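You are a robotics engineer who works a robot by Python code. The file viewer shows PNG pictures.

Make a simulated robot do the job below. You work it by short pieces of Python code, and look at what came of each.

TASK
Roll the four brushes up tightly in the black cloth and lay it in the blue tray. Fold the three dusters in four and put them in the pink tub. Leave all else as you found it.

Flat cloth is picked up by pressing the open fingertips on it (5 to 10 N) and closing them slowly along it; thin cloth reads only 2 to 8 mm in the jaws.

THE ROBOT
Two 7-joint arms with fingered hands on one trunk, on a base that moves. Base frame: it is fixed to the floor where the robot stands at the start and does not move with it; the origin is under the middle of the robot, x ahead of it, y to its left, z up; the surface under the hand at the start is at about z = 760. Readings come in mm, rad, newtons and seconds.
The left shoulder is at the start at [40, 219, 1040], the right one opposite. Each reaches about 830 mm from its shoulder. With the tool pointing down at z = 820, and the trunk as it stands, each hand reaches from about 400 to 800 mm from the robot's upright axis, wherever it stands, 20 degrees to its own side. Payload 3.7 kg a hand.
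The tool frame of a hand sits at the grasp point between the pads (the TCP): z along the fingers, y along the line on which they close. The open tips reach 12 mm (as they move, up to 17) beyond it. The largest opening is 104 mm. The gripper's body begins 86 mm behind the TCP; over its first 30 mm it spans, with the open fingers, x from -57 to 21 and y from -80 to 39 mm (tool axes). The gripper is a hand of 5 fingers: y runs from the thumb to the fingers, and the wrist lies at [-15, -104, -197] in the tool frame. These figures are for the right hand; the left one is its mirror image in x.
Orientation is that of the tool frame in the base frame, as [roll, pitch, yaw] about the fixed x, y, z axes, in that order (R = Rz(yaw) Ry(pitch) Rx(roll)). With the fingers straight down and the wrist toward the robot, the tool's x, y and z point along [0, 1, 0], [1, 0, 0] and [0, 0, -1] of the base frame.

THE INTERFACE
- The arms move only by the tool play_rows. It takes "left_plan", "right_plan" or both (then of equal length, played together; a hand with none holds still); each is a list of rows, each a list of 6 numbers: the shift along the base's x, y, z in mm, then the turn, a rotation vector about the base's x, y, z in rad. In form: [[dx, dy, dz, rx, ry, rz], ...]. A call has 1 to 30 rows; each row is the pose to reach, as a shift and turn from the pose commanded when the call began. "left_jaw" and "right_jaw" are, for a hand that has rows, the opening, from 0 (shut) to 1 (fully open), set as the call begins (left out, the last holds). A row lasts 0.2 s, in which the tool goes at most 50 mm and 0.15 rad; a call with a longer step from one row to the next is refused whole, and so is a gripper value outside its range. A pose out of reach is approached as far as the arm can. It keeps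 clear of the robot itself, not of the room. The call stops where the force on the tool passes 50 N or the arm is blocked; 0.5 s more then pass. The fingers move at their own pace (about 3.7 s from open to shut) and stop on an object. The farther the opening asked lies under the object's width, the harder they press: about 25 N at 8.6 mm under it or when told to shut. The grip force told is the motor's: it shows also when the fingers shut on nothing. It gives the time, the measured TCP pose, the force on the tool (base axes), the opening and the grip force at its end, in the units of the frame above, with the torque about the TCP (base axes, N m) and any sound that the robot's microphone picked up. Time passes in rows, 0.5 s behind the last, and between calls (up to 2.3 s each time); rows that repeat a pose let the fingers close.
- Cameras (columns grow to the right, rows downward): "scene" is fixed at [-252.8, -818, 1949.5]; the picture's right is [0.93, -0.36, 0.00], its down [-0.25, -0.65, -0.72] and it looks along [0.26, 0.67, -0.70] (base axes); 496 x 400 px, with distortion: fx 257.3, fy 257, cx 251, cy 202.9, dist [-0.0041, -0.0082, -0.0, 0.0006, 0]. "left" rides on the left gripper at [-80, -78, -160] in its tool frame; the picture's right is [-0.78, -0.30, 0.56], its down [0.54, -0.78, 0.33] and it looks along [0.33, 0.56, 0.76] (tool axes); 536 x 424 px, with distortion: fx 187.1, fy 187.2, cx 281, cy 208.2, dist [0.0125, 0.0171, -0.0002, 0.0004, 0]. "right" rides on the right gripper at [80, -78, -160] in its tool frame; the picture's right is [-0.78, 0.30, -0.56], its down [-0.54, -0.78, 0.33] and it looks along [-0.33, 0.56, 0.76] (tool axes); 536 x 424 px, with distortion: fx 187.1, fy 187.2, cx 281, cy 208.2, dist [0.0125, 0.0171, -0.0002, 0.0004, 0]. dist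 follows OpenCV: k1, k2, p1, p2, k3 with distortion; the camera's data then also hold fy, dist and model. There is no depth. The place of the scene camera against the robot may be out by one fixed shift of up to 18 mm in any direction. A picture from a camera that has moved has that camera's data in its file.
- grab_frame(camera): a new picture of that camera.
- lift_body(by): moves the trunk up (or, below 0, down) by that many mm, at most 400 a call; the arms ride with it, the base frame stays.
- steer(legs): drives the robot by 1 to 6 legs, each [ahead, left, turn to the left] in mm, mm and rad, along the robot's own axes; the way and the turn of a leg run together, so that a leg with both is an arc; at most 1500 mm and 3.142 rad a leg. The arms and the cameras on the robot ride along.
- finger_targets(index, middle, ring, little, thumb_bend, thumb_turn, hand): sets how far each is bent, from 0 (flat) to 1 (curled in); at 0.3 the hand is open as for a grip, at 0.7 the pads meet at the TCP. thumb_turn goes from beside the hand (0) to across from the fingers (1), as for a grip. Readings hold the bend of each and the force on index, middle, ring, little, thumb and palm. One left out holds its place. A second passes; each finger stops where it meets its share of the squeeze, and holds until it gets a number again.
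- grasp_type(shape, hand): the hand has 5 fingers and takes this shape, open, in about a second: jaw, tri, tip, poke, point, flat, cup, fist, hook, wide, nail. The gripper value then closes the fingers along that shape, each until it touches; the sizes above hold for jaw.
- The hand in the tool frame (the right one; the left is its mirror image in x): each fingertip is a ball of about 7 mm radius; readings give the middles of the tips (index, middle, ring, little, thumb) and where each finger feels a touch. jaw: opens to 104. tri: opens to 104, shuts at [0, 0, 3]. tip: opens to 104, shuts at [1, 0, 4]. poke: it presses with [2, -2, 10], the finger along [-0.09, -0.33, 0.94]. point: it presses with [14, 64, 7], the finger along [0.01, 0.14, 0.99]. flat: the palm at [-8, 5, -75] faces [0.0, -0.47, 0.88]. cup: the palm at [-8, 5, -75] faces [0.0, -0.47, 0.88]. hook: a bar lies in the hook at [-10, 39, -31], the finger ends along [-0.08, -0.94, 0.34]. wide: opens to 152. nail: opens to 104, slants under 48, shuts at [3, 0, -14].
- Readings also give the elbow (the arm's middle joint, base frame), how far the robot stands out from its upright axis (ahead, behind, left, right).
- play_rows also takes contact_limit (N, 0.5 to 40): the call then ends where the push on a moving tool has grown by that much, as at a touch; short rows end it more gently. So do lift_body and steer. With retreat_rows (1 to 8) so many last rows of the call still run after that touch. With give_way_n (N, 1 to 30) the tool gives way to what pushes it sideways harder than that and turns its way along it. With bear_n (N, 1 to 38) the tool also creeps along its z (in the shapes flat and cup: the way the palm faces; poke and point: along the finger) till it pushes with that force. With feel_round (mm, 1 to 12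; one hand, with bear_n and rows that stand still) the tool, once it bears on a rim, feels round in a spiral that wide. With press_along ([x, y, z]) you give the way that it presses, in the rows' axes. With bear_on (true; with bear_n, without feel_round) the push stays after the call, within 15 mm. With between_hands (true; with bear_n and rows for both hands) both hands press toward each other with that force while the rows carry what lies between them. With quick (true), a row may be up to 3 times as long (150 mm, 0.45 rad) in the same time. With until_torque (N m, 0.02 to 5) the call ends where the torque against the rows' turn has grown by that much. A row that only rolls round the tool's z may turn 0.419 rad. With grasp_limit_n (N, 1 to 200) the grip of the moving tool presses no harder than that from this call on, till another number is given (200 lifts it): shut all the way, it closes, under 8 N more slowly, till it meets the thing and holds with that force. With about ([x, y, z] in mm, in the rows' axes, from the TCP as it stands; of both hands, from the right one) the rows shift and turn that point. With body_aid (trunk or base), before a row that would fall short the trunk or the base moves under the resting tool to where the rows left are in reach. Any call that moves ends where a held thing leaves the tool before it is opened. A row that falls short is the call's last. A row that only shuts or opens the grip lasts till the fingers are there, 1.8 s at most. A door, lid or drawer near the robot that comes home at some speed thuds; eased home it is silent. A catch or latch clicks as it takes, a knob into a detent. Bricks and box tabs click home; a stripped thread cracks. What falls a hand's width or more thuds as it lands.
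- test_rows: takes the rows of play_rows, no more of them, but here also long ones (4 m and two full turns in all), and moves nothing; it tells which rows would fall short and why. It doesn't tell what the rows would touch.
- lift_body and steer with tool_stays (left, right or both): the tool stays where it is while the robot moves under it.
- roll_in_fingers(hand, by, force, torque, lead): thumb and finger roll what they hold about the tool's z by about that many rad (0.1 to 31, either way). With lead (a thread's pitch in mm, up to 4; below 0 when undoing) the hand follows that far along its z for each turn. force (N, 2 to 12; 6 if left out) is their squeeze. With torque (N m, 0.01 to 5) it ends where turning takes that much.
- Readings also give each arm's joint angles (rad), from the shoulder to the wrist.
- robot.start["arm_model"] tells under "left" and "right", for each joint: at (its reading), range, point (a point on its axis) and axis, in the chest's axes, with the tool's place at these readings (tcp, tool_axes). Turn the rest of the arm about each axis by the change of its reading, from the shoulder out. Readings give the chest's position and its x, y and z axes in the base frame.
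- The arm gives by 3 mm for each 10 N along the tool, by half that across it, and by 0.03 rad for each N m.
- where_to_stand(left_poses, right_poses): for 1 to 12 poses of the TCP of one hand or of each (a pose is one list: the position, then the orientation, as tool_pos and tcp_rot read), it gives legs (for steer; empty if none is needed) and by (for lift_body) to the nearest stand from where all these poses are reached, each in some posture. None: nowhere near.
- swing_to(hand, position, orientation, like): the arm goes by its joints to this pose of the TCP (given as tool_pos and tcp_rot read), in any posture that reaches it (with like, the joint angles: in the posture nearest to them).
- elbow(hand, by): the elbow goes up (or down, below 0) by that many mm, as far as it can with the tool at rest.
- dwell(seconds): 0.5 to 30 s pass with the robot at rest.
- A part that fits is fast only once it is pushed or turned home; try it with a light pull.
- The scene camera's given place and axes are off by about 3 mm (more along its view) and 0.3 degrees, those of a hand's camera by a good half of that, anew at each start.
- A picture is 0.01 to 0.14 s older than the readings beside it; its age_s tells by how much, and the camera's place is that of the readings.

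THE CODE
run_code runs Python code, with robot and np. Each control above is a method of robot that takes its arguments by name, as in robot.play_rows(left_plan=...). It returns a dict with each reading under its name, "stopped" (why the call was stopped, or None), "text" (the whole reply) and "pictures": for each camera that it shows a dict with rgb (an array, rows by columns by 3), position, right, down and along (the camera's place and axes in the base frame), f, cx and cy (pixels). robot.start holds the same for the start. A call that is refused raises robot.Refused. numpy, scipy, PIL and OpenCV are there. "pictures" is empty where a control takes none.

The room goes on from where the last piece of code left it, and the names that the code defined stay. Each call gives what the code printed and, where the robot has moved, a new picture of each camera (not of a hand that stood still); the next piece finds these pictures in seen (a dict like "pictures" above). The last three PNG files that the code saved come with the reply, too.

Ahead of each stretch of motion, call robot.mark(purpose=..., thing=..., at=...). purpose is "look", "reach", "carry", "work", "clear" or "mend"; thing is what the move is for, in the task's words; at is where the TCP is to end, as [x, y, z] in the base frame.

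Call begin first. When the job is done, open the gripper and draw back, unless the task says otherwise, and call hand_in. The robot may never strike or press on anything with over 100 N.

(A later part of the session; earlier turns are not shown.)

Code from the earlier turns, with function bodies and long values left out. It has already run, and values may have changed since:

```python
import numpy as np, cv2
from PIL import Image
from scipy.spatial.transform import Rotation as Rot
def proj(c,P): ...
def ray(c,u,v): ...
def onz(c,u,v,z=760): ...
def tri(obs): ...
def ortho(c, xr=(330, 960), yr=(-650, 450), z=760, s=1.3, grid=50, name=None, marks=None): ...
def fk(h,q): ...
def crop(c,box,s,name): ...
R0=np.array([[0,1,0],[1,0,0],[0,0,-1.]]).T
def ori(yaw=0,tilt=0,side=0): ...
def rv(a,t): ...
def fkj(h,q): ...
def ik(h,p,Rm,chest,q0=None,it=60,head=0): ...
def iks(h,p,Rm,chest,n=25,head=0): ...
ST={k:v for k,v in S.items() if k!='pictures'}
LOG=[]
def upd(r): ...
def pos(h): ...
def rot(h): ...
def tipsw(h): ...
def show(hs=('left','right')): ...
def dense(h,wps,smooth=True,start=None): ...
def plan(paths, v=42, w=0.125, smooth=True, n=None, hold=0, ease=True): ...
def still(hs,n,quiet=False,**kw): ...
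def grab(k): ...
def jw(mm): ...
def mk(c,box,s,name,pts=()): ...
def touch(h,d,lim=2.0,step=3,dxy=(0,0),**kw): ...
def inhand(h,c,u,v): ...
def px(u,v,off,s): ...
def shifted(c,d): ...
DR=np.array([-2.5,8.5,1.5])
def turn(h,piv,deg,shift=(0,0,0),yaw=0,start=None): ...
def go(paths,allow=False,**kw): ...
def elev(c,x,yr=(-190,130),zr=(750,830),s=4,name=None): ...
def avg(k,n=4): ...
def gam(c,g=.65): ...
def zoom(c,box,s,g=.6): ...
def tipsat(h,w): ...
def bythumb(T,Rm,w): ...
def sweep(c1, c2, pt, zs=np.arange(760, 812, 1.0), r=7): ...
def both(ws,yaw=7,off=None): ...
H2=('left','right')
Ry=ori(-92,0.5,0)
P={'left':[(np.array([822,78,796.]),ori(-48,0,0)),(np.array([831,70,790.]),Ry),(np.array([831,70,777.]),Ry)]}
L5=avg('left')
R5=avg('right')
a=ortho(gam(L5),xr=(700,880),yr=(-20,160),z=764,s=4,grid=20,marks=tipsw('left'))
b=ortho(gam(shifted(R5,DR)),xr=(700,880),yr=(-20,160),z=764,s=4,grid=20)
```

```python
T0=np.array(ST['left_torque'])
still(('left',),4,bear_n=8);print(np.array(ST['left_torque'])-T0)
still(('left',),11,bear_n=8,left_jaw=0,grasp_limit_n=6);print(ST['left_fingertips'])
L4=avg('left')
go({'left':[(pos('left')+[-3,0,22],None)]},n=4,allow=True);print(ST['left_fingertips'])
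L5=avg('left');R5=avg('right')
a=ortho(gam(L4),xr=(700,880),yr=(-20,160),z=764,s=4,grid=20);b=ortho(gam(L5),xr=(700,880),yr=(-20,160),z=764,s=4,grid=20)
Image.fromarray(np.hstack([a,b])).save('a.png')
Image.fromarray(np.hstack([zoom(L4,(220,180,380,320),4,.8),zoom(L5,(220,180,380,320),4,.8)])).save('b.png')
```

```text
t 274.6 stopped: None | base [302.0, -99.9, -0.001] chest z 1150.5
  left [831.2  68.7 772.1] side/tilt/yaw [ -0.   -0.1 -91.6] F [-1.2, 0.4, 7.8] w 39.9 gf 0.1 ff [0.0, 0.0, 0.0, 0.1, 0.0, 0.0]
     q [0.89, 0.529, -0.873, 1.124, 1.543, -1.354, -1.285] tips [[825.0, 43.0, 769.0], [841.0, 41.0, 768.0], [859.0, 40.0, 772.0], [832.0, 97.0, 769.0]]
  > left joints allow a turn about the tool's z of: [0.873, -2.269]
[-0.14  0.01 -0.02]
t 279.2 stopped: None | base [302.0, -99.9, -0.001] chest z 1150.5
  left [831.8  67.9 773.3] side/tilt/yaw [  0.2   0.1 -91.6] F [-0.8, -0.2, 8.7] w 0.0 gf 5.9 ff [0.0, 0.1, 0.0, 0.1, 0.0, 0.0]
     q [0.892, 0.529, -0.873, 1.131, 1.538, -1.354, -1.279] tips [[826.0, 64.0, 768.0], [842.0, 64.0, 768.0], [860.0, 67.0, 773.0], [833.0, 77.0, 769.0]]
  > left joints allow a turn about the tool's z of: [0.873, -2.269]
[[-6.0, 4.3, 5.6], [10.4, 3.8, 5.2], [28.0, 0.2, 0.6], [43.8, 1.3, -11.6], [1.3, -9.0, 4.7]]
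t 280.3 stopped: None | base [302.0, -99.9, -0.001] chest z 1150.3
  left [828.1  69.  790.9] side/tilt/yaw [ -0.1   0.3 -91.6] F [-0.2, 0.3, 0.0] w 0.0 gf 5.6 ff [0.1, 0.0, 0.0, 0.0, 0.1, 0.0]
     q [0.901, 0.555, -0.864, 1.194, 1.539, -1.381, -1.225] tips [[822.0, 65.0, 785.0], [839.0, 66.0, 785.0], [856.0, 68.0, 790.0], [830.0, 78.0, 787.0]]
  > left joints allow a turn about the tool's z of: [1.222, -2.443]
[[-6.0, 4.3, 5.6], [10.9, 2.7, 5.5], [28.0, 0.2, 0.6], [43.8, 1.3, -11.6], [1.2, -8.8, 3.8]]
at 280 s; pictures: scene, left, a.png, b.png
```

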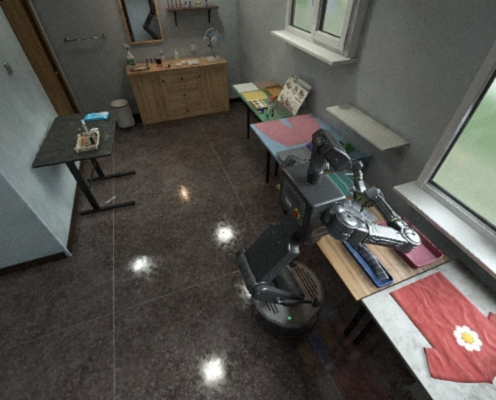

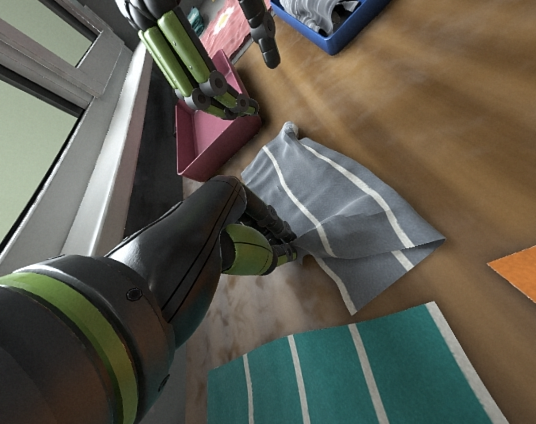

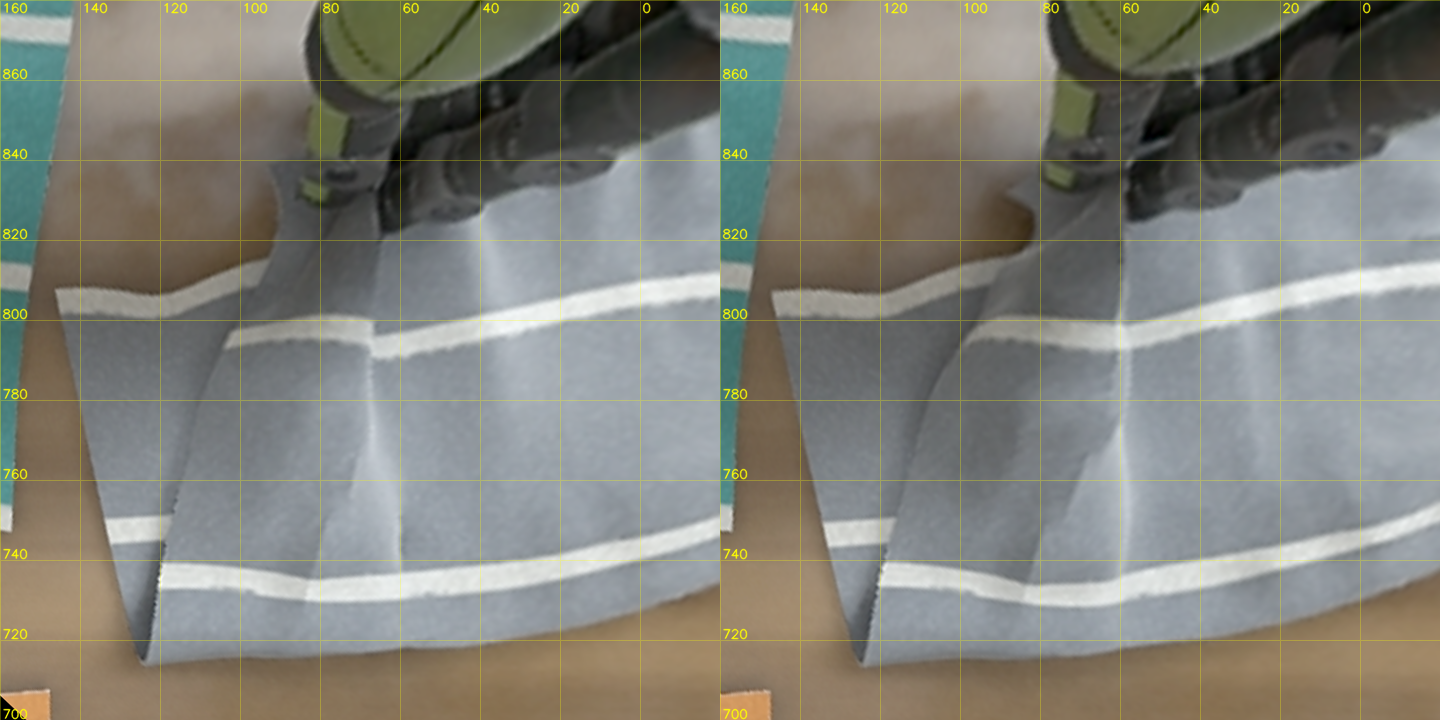

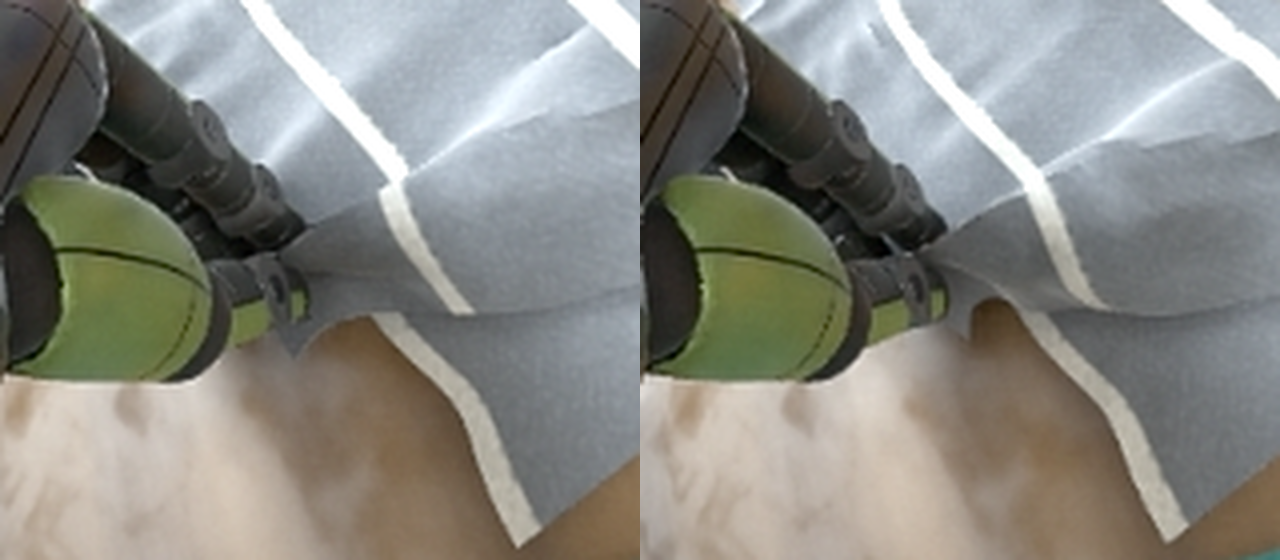

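```python
L5=avg('left',8);R5=avg('right',8)
a=ortho(gam(L5),xr=(690,900),yr=(-160,170),z=763,s=3.6,grid=20)
b=ortho(gam(shifted(R5,DR+[-3.5,0,0])),xr=(690,900),yr=(-160,170),z=763,s=3.6,grid=20)
Image.fromarray(np.vstack([a,b])).save('a.png')
Image.fromarray(zoom(L5,(200,0,460,330),4,.8)).save('b.png')
```

```text
at 280 s; pictures: a.png, b.png
```

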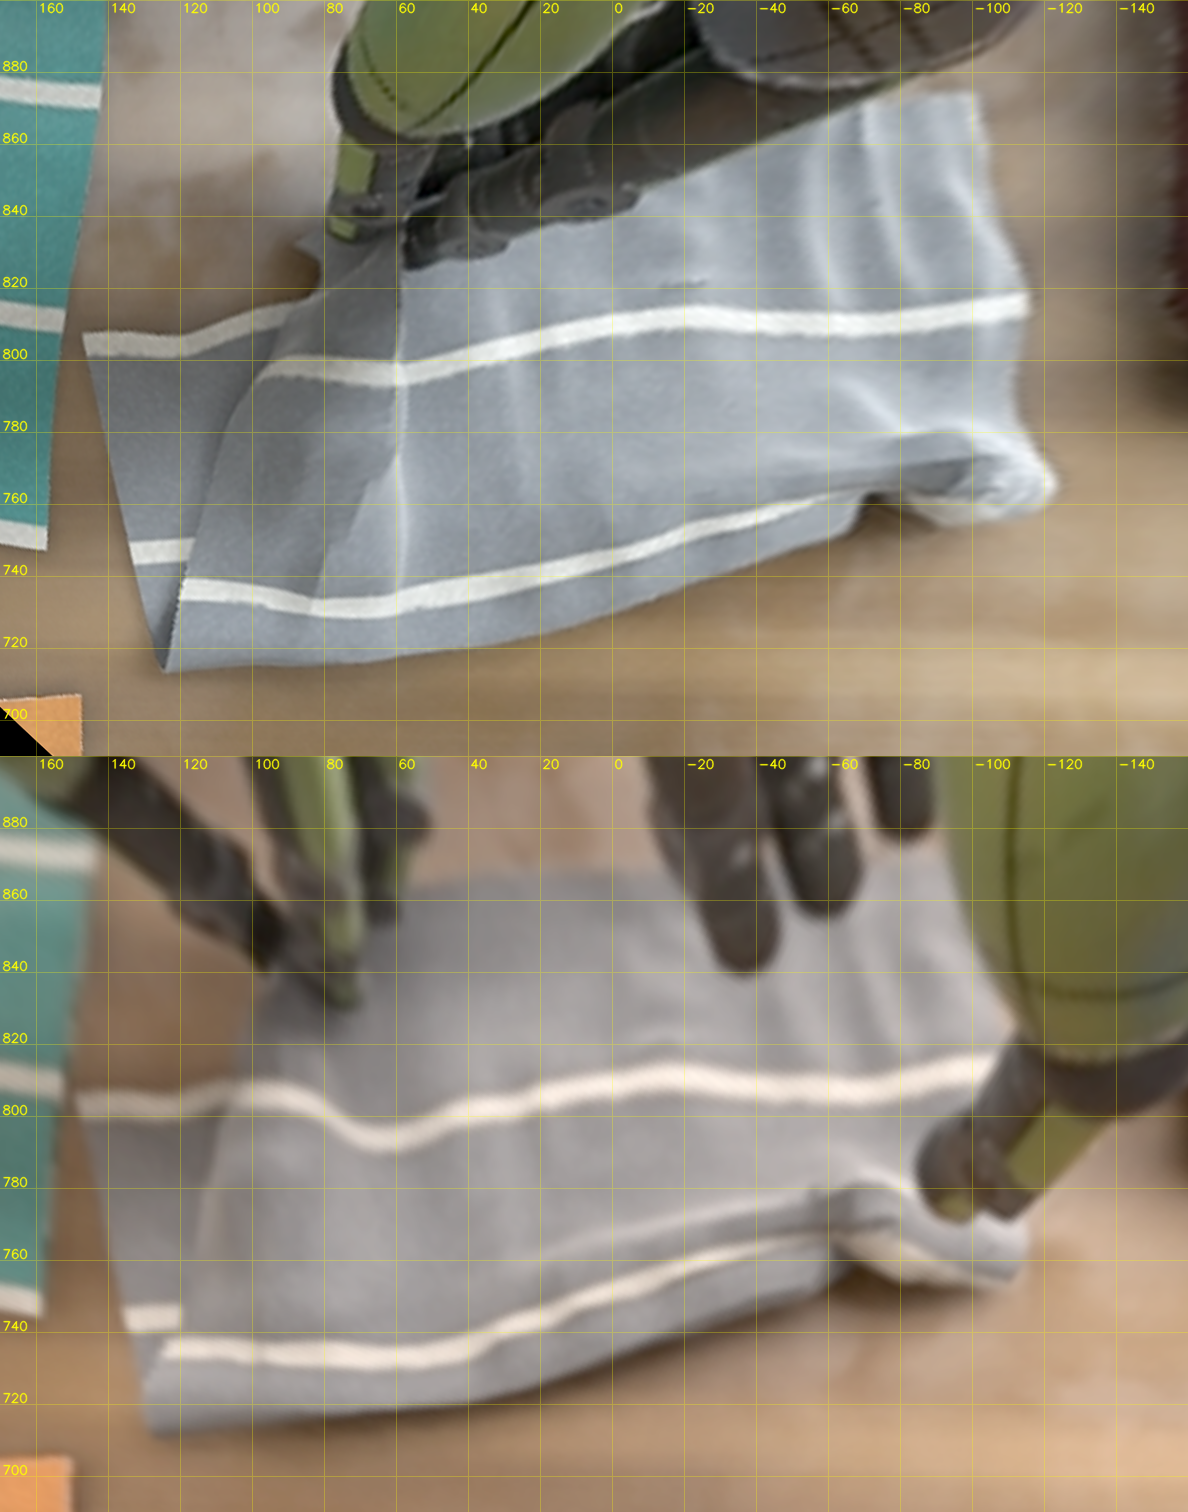

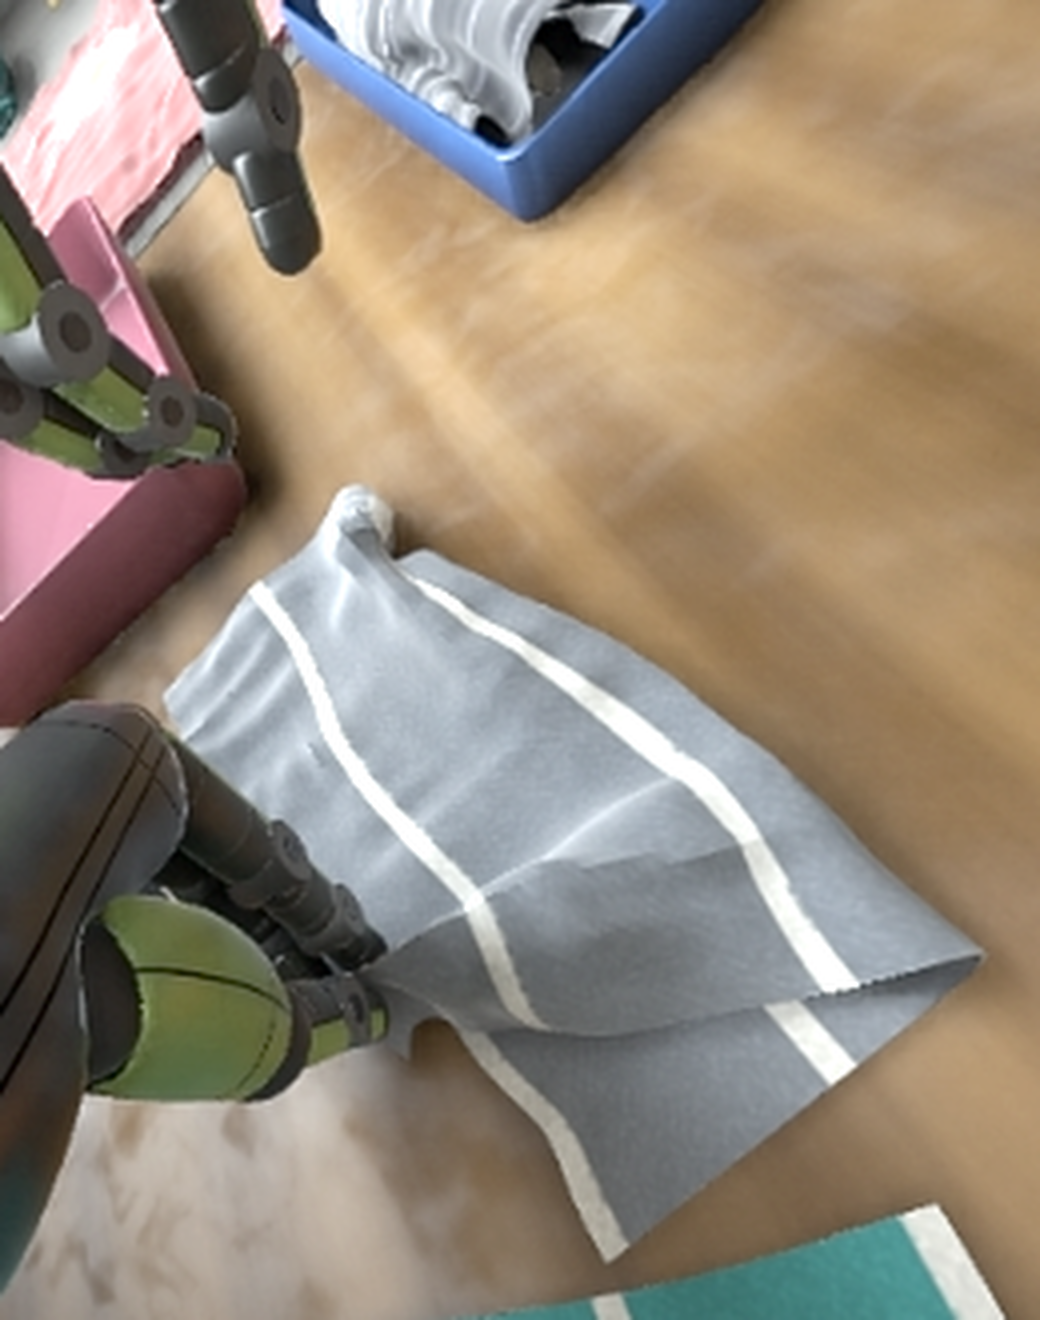

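```python
robot.mark(purpose='mend',thing='the grey duster',at=[803,83,776])
go({'left':[(np.array([812,77,800.]),ori(-85,0,0)),(np.array([796,82,793.]),ori(-79,0,0)),(np.array([802,83,779.]),ori(-77,0,0))]},n=9,allow=True)
L5=avg('left',6);R5=avg('right',6)
a=ortho(gam(L5),xr=(680,900),yr=(-160,180),z=763,s=3.4,grid=20)
b=ortho(gam(shifted(R5,DR+[-3.5,0,0])),xr=(680,900),yr=(-160,180),z=763,s=3.4,grid=20)
Image.fromarray(np.vstack([a,b])).save('a.png')
```

```text
t 282.5 stopped: None | base [302.0, -99.9, -0.001] chest z 1150.4
  left [801.4  83.8 779. ] side/tilt/yaw [ -0.1   0.1 -77.4] F [0.0, 0.5, 0.5] w 0.0 gf 6.0 ff [0.1, 0.0, 0.0, 0.1, 0.0, 0.0]
     q [0.749, 0.695, -0.819, 1.445, 1.464, -1.21, -0.939] tips [[796.0, 78.0, 773.0], [813.0, 84.0, 773.0], [829.0, 90.0, 778.0], [801.0, 93.0, 775.0]]
  > left joints allow a turn about the tool's z of: [2.269, -2.443]
at 283 s; pictures: scene, left, a.png
```

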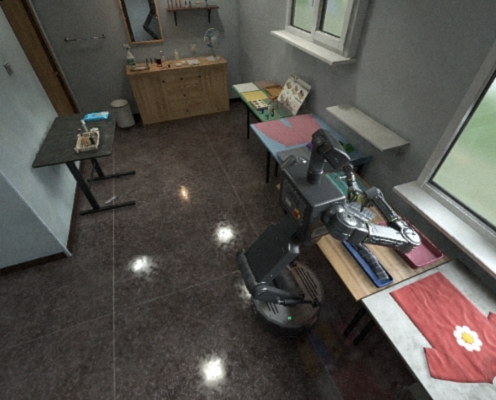

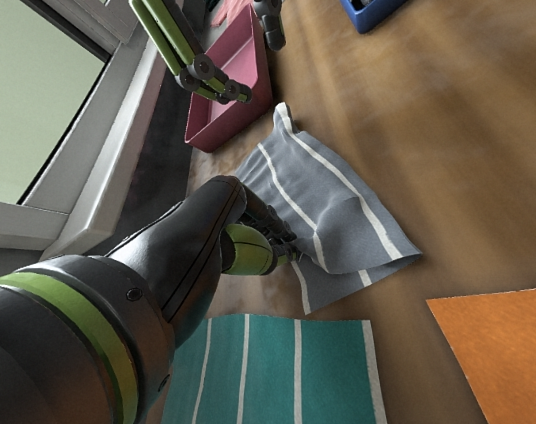

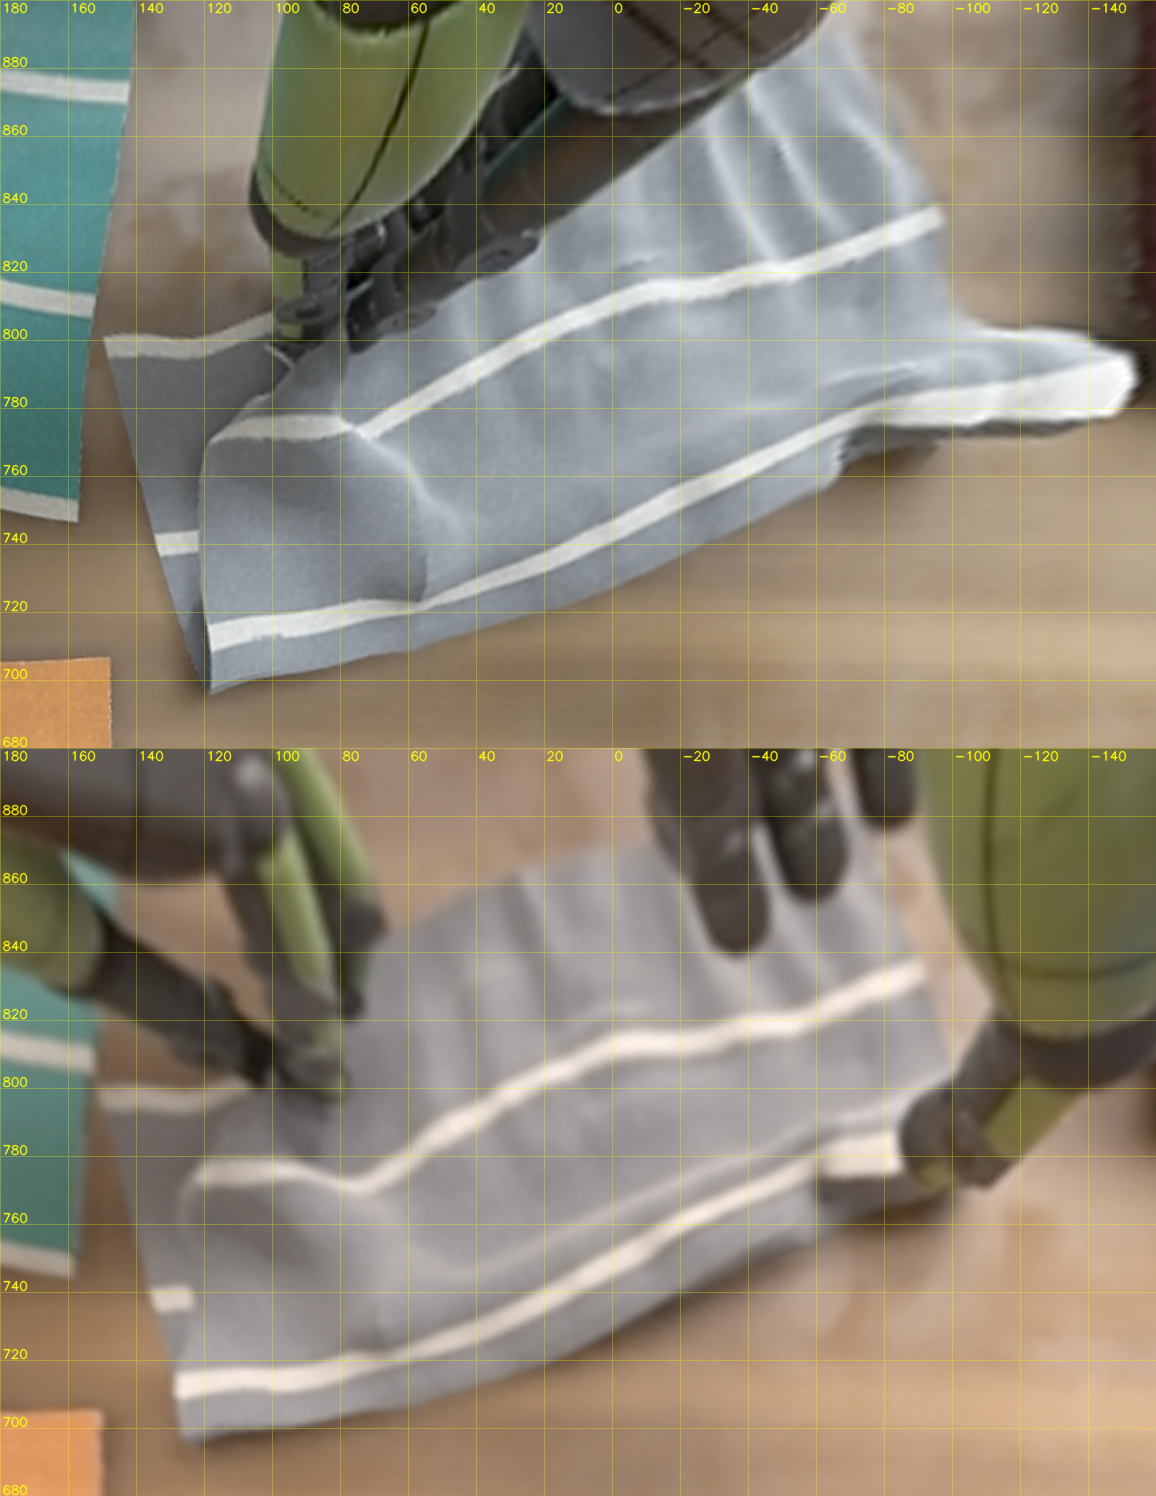

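```python
S5=avg('scene',10)
Image.fromarray(zoom(S5,(330,180,410,245),14,.8)).save('a.png')
Image.fromarray(zoom(L5,(200,80,440,330),5,.8)).save('b.png')
Image.fromarray(zoom(R5,(130,110,330,330),5,.8)).save('c.png')
```

```text
at 283 s; pictures: a.png, b.png, c.png
```

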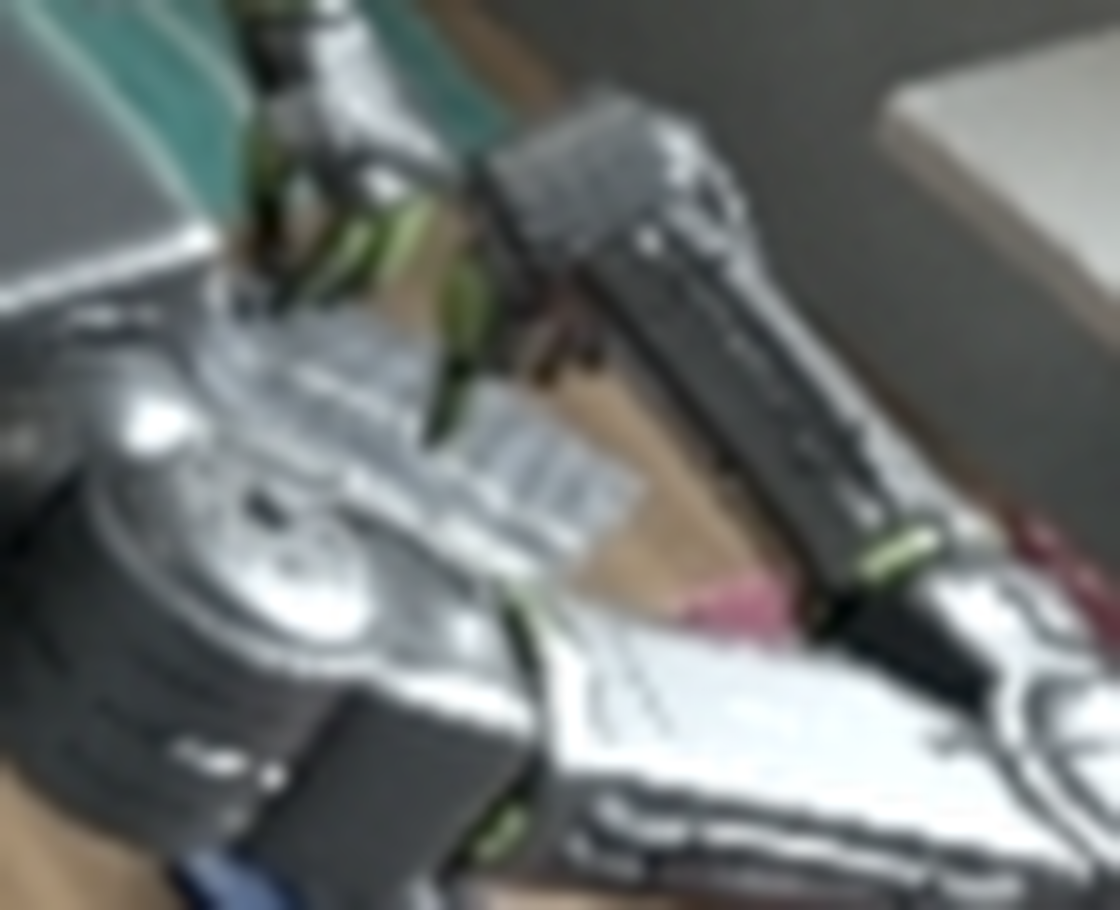

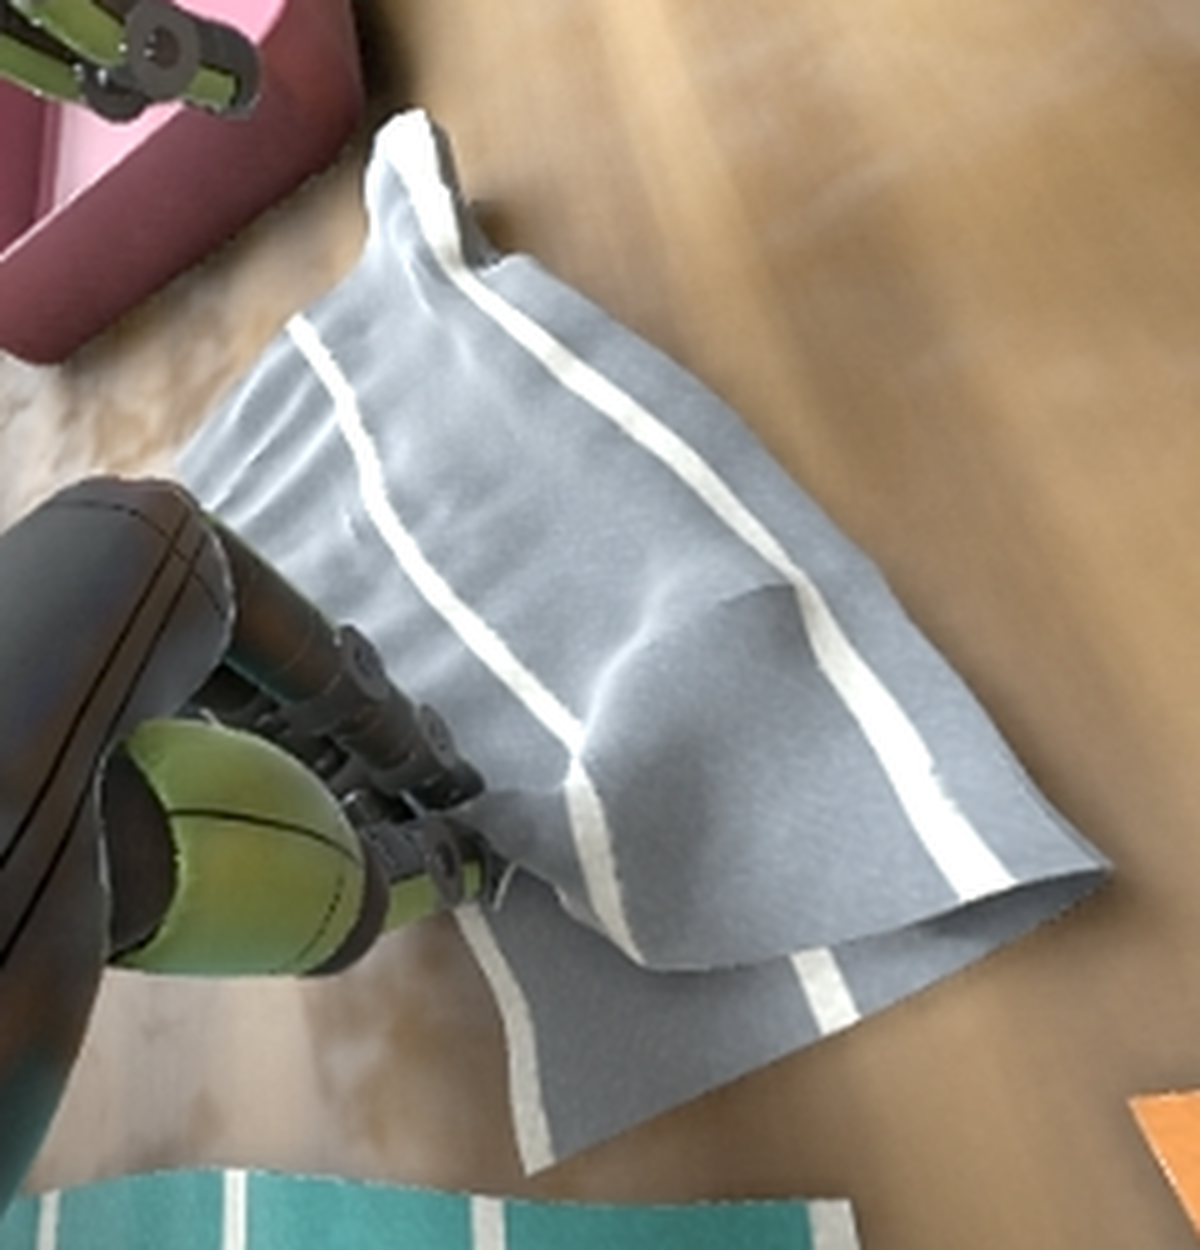

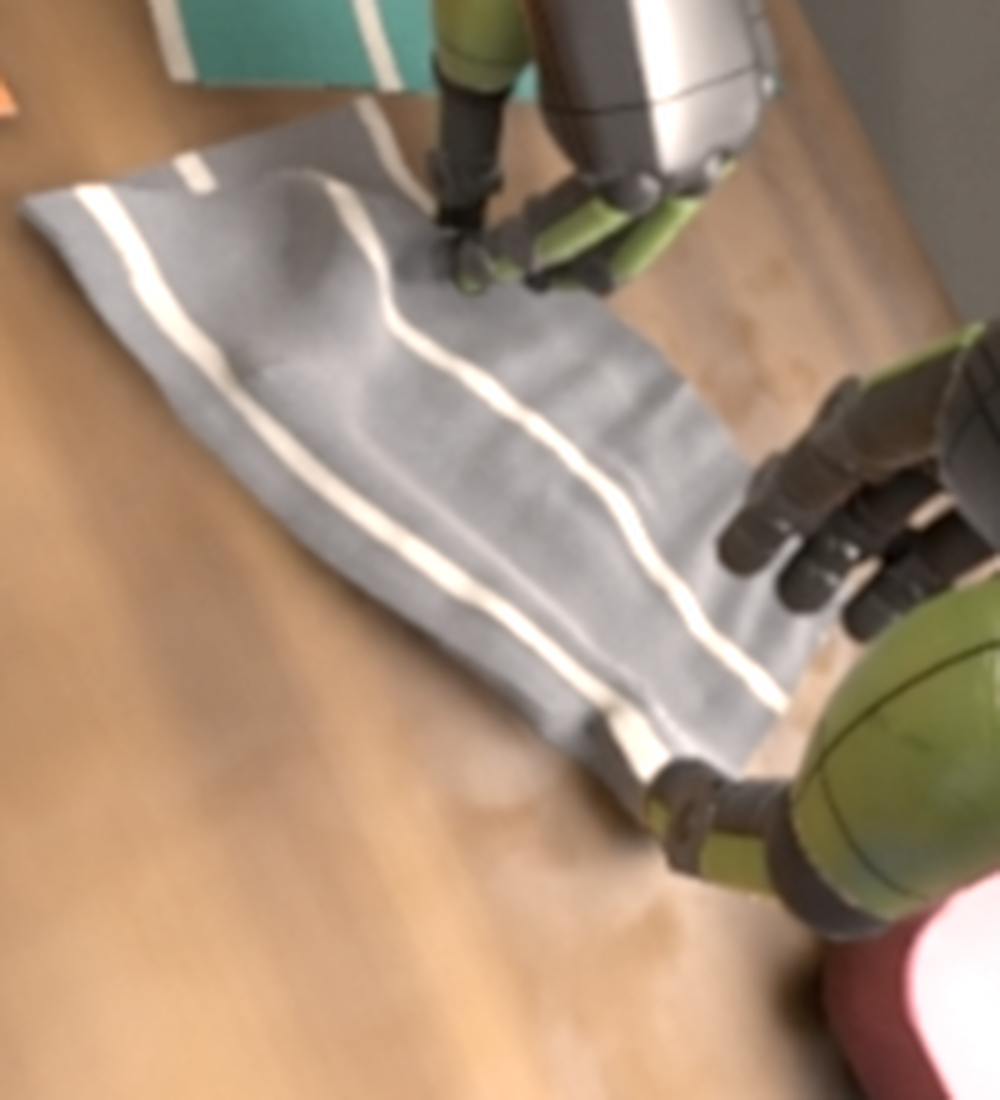

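```python
Ry=ori(103,0.5,0);tp=np.array([869,-53,792.])
P={'right':[(np.array([840,-62,835.]),ori(72,0,0)),(tp,Ry)]}
go(P,test=True)
print(ik('right',tp-[0,0,22],Ry,np.array(ST['chest position']),ST['right_joint angles']))
robot.mark(purpose='mend',thing='the grey duster',at=[869,-53,770])
go(P,w=.14,right_jaw=jw(40),grasp_limit_n=6)
L5=avg('left',6);R5=avg('right',6)
b=ortho(gam(R5),xr=(740,930),yr=(-140,80),z=761,s=5,grid=20,marks=tipsw('right'),name='a.png')
Image.fromarray(zoom(R5,(80,130,380,400),4,.8)).save('c.png')
```

```text
11 rows every row is in reach
right fingertips at the last pose, as now bent (base frame): [[857.0, -28.0, 788.0], [873.0, -24.0, 788.0], [890.0, -20.0, 792.0], [904.0, -15.0, 804.0], [875.0, -80.0, 790.0]]
(np.float64(1.3084115920650004), array([ 1.2 , -0.21, -0.96,  0.17,  1.5 , -1.29, -1.61]), array([ 636.28, -225.29, 1059.89]), 0.13566038788786242)
t 285.5 stopped: None | base [302.0, -99.9, -0.001] chest z 1150.3
  right [869.  -52.2 792.6] side/tilt/yaw [  0.1   0.6 102.9] F [0.2, 0.0, 0.3] w 40.1 gf 0.0 ff [0.0, 0.0, 0.1, 0.0, 0.1, 0.0]
     q [1.237, -0.08, -1.295, 0.429, 1.803, -1.26, -1.454] tips [[857.0, -27.0, 789.0], [874.0, -24.0, 788.0], [889.0, -20.0, 792.0], [875.0, -80.0, 790.0]]
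  > right joints allow a turn about the tool's z of: [2.793, 0.0]
at 285 s; pictures: scene, right, a.png, c.png
```

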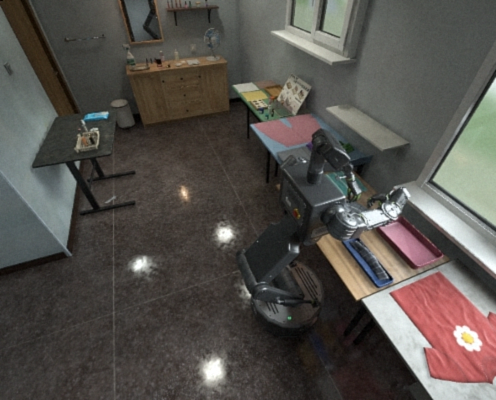

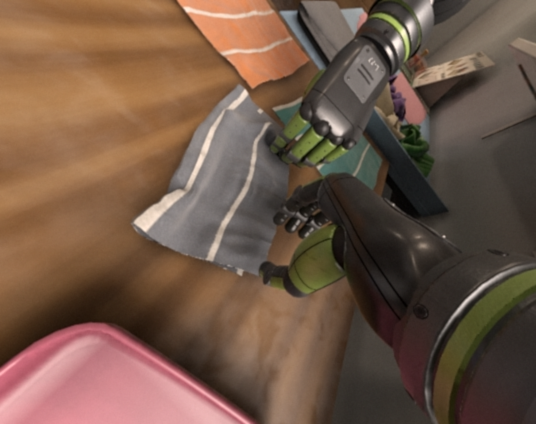

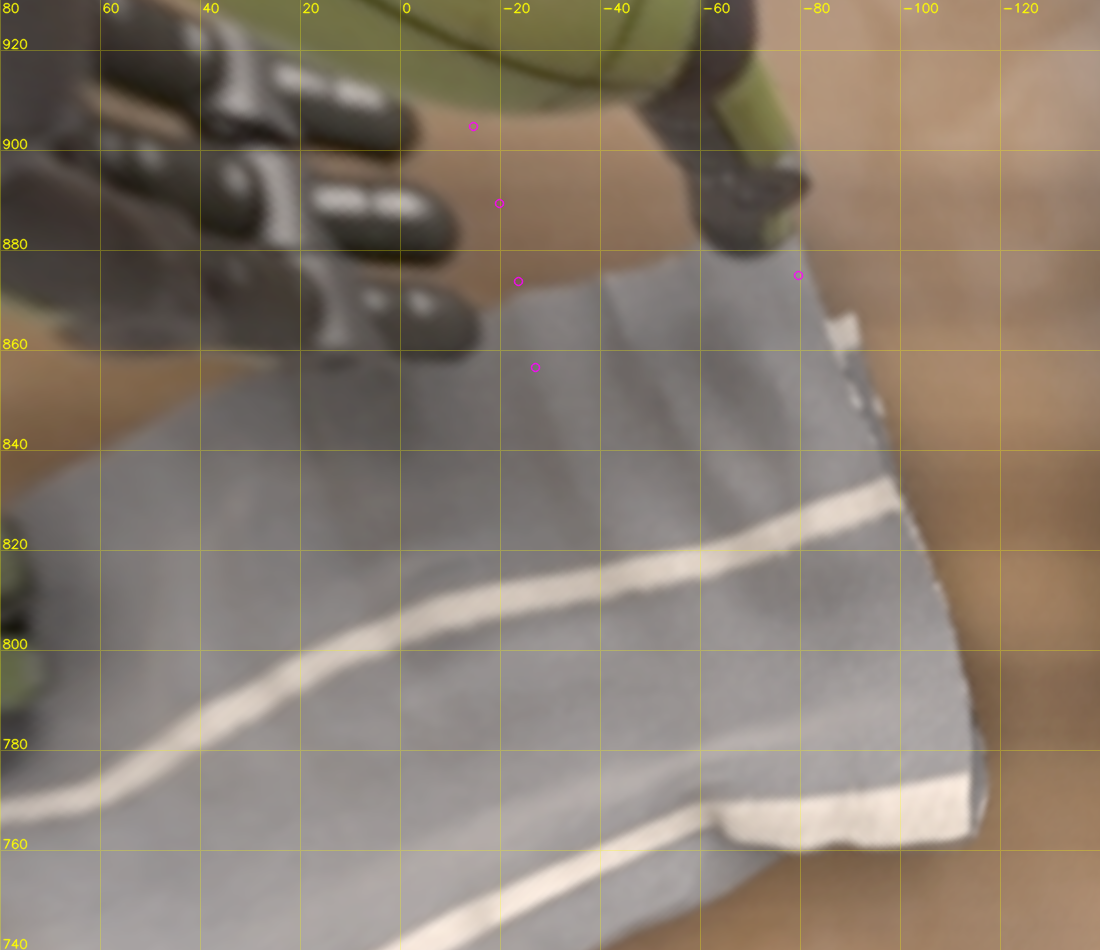

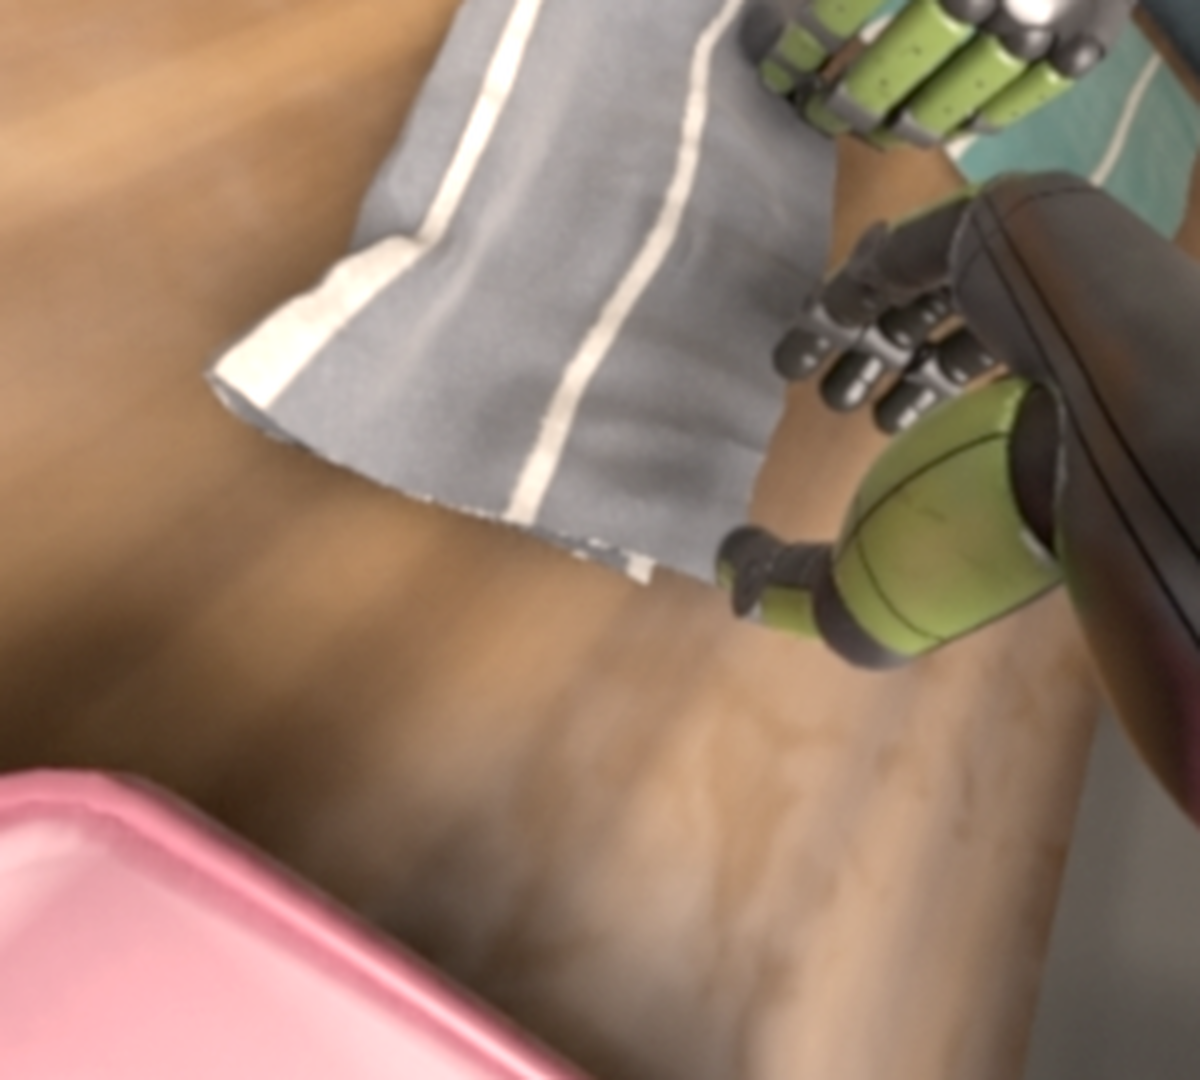

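```python
robot.mark(purpose='work',thing='the grey duster',at=[796,107,775])
still(('left',),4,bear_n=3)
d=np.array([796,106,0])-pos('left')*[1,1,0]
rows=[list(d*min(1,(i+1)/8))+[0,0,np.radians(3)*min(1,(i+1)/8)] for i in range(9)]
r=upd(robot.play_rows(left_plan=rows,bear_n=3,left_jaw=jw(40)));show(('left',))
robot.mark(purpose='clear',thing='the grey duster',at=[740,230,880])
go({'left':[(pos('left')+[0,0,16],None),(np.array([775,150,835.]),ori(-55,0,0)),(np.array([745,235,880.]),ori(-25,0,0))]},n=11,allow=True)
L5=avg('left',6);R5=avg('right',6)
a=ortho(gam(L5),xr=(680,910),yr=(-140,180),z=764,s=3.4,grid=20)
b=ortho(gam(R5),xr=(680,910),yr=(-140,180),z=762.5,s=3.4,grid=20)
Image.fromarray(np.vstack([a,b])).save('a.png')
```

```text
t 286.5 stopped: None | base [302.0, -99.9, -0.001] chest z 1150.3
  left [801.7  84.  775. ] side/tilt/yaw [  0.    0.1 -77.5] F [-0.3, 0.0, 2.7] w 0.0 gf 6.0 ff [0.0, 0.0, 0.1, 0.0, 0.0, 0.0]
     q [0.744, 0.691, -0.82, 1.44, 1.461, -1.204, -0.946] tips [[797.0, 79.0, 769.0], [813.0, 84.0, 769.0], [829.0, 90.0, 774.0], [801.0, 93.0, 771.0]]
  > left joints allow a turn about the tool's z of: [2.269, -2.793]
t 288.6 stopped: None | base [302.0, -99.9, -0.001] chest z 1150.1
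  left [797.  105.5 773.2] side/tilt/yaw [  0.   -0.2 -74.2] F [-0.4, -0.7, 4.5] w 38.6 gf 0.1 ff [0.0, 0.0, 0.0, 0.0, 0.1, 0.1]
     q [0.703, 0.745, -0.791, 1.468, 1.471, -1.175, -0.929] tips [[799.0, 77.0, 769.0], [815.0, 82.0, 770.0], [831.0, 86.0, 773.0], [790.0, 131.0, 770.0]]
  > left joints allow a turn about the tool's z of: [2.269, -2.443]
t 291.3 stopped: None | base [302.0, -99.9, -0.001] chest z 1150.3
  left [744.8 235.  878.2] side/tilt/yaw [ -0.1   0.2 -24.9] F [0.1, 0.1, 0.0] w 38.4 gf 0.1 ff [0.1, 0.0, 0.0, 0.0, 0.1, 0.1]
     q [0.431, 1.33, -0.538, 2.007, 1.251, -0.939, 0.136] tips [[768.0, 218.0, 874.0], [774.0, 232.0, 874.0], [782.0, 249.0, 878.0], [719.0, 247.0, 876.0]]
  > left joints allow a turn about the tool's z of: [3.142, -2.618]
at 291 s; pictures: scene, left, a.png
```

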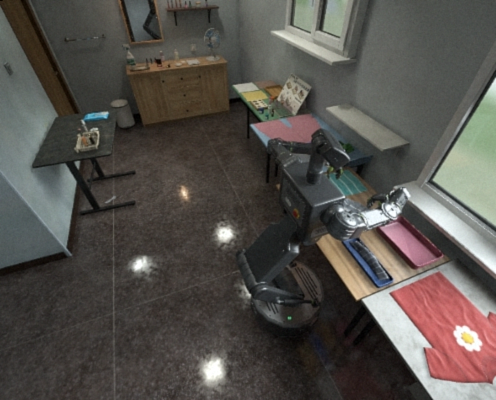

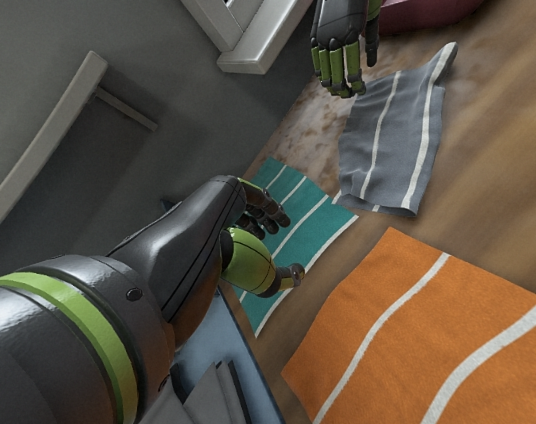

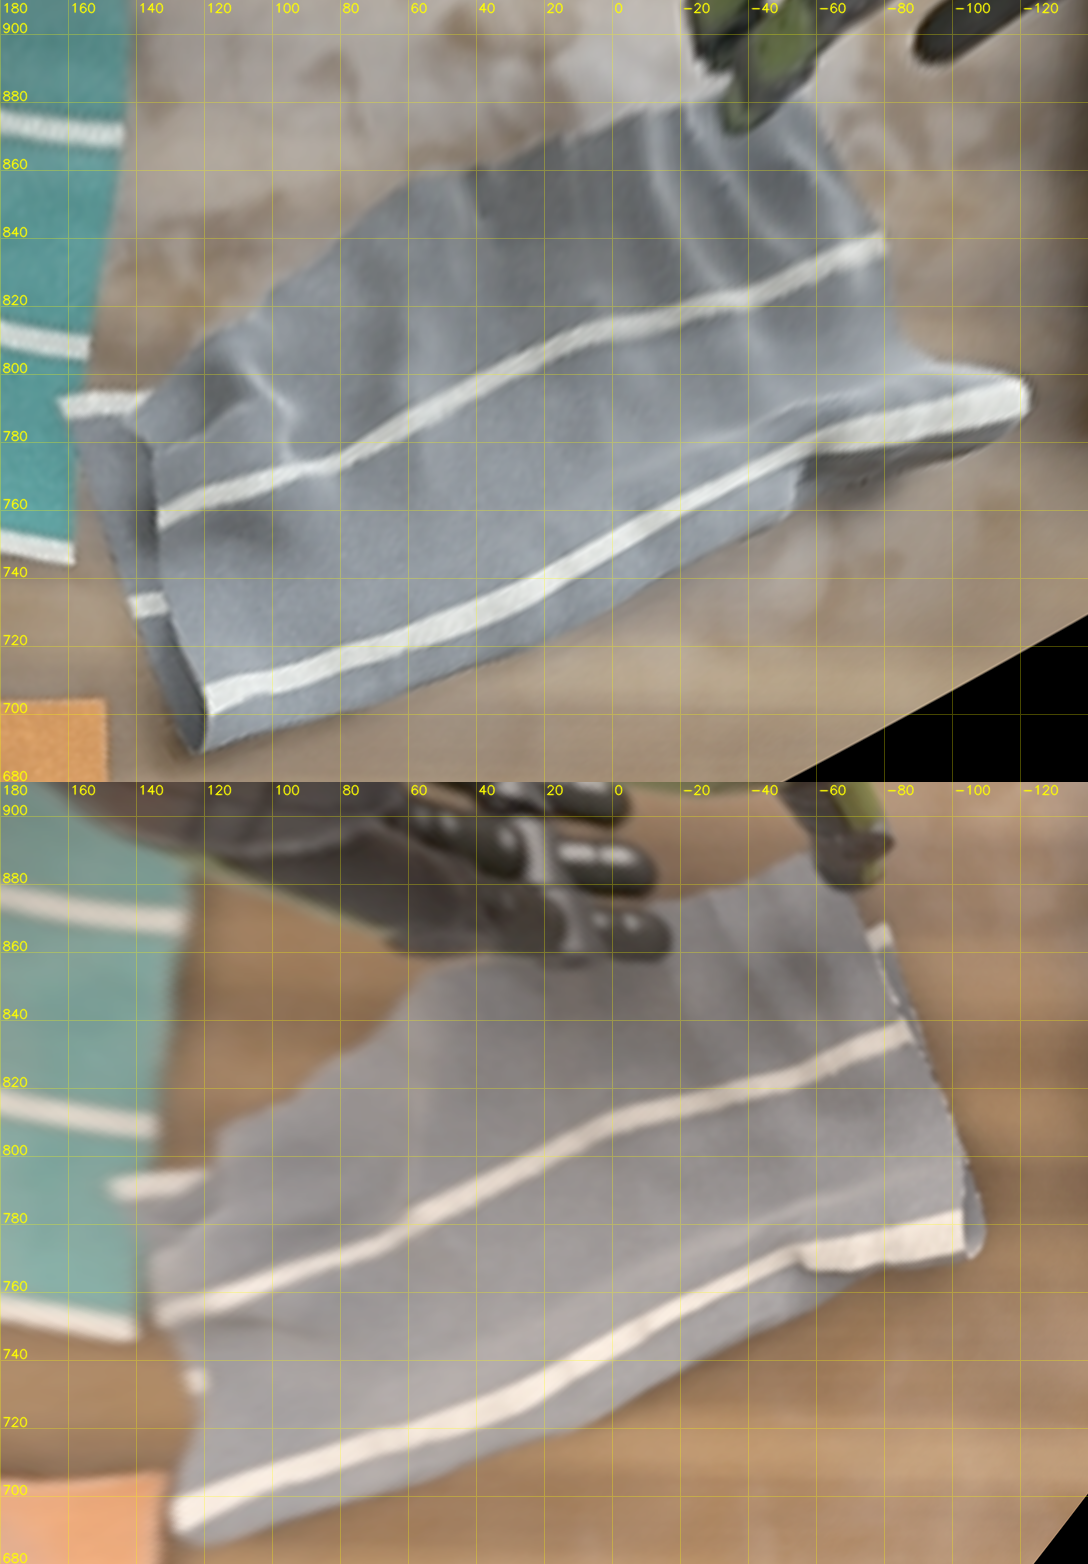

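```python
def cop(h,T0):
    T=np.array(ST[h+'_torque'])-T0;F=ST[h+'_contact_force'][2];c=np.array([-T[1],T[0],0])/max(F,.1)*1000
    return round(float(c@rot(h)[:,1]),1)
Ry=ori(110,0.7,0)
robot.mark(purpose='reach',thing='the grey duster',at=[786,26,772])
go({'right':[(np.array([830,-14,801.]),ori(106,0.7,0)),(np.array([788,24,794.]),Ry),(np.array([786,26,777.]),Ry)]},n=8)
T0=np.array(ST['right_torque'])
still(('right',),5,bear_n=8);print('cop',cop('right',T0),T0,ST['right_torque'])
R5=avg('right');L5=avg('left')
b=ortho(gam(R5),xr=(680,910),yr=(-140,180),z=762.5,s=3.4,grid=20,marks=tipsw('right'),name='a.png')
```

```text
t 293.8 stopped: None | base [302.0, -99.9, -0.001] chest z 1150.1
  right [786.5  25.8 777. ] side/tilt/yaw [ -0.1   0.5 110.2] F [0.2, 0.4, 0.0] w 40.1 gf 0.0 ff [0.0, 0.0, 0.0, 0.0, 0.1, 0.0]
     q [1.176, -0.058, -1.447, 0.819, 1.785, -1.124, -1.227] tips [[771.0, 49.0, 773.0], [787.0, 55.0, 772.0], [803.0, 60.0, 777.0], [796.0, -1.0, 775.0]]
  > right joints allow a turn about the tool's z of: [2.618, -0.175]
t 295.0 stopped: None | base [302.0, -99.9, -0.001] chest z 1150.1
  right [786.3  27.1 768.1] side/tilt/yaw [ -0.2   0.3 110.3] F [0.3, -0.4, 9.8] w 40.5 gf 0.0 ff [0.0, 0.0, 0.0, 0.1, 0.0, 0.0]
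     q [1.159, -0.079, -1.44, 0.775, 1.784, -1.121, -1.26] tips [[771.0, 49.0, 763.0], [787.0, 55.0, 764.0], [802.0, 62.0, 768.0], [796.0, 1.0, 765.0]]
  > right joints allow a turn about the tool's z of: [2.618, -0.175]
cop -2.3 [-0.04  0.04  0.03] [-0.06, 0.03, 0.01]
at 295 s; pictures: scene, right, a.png
```

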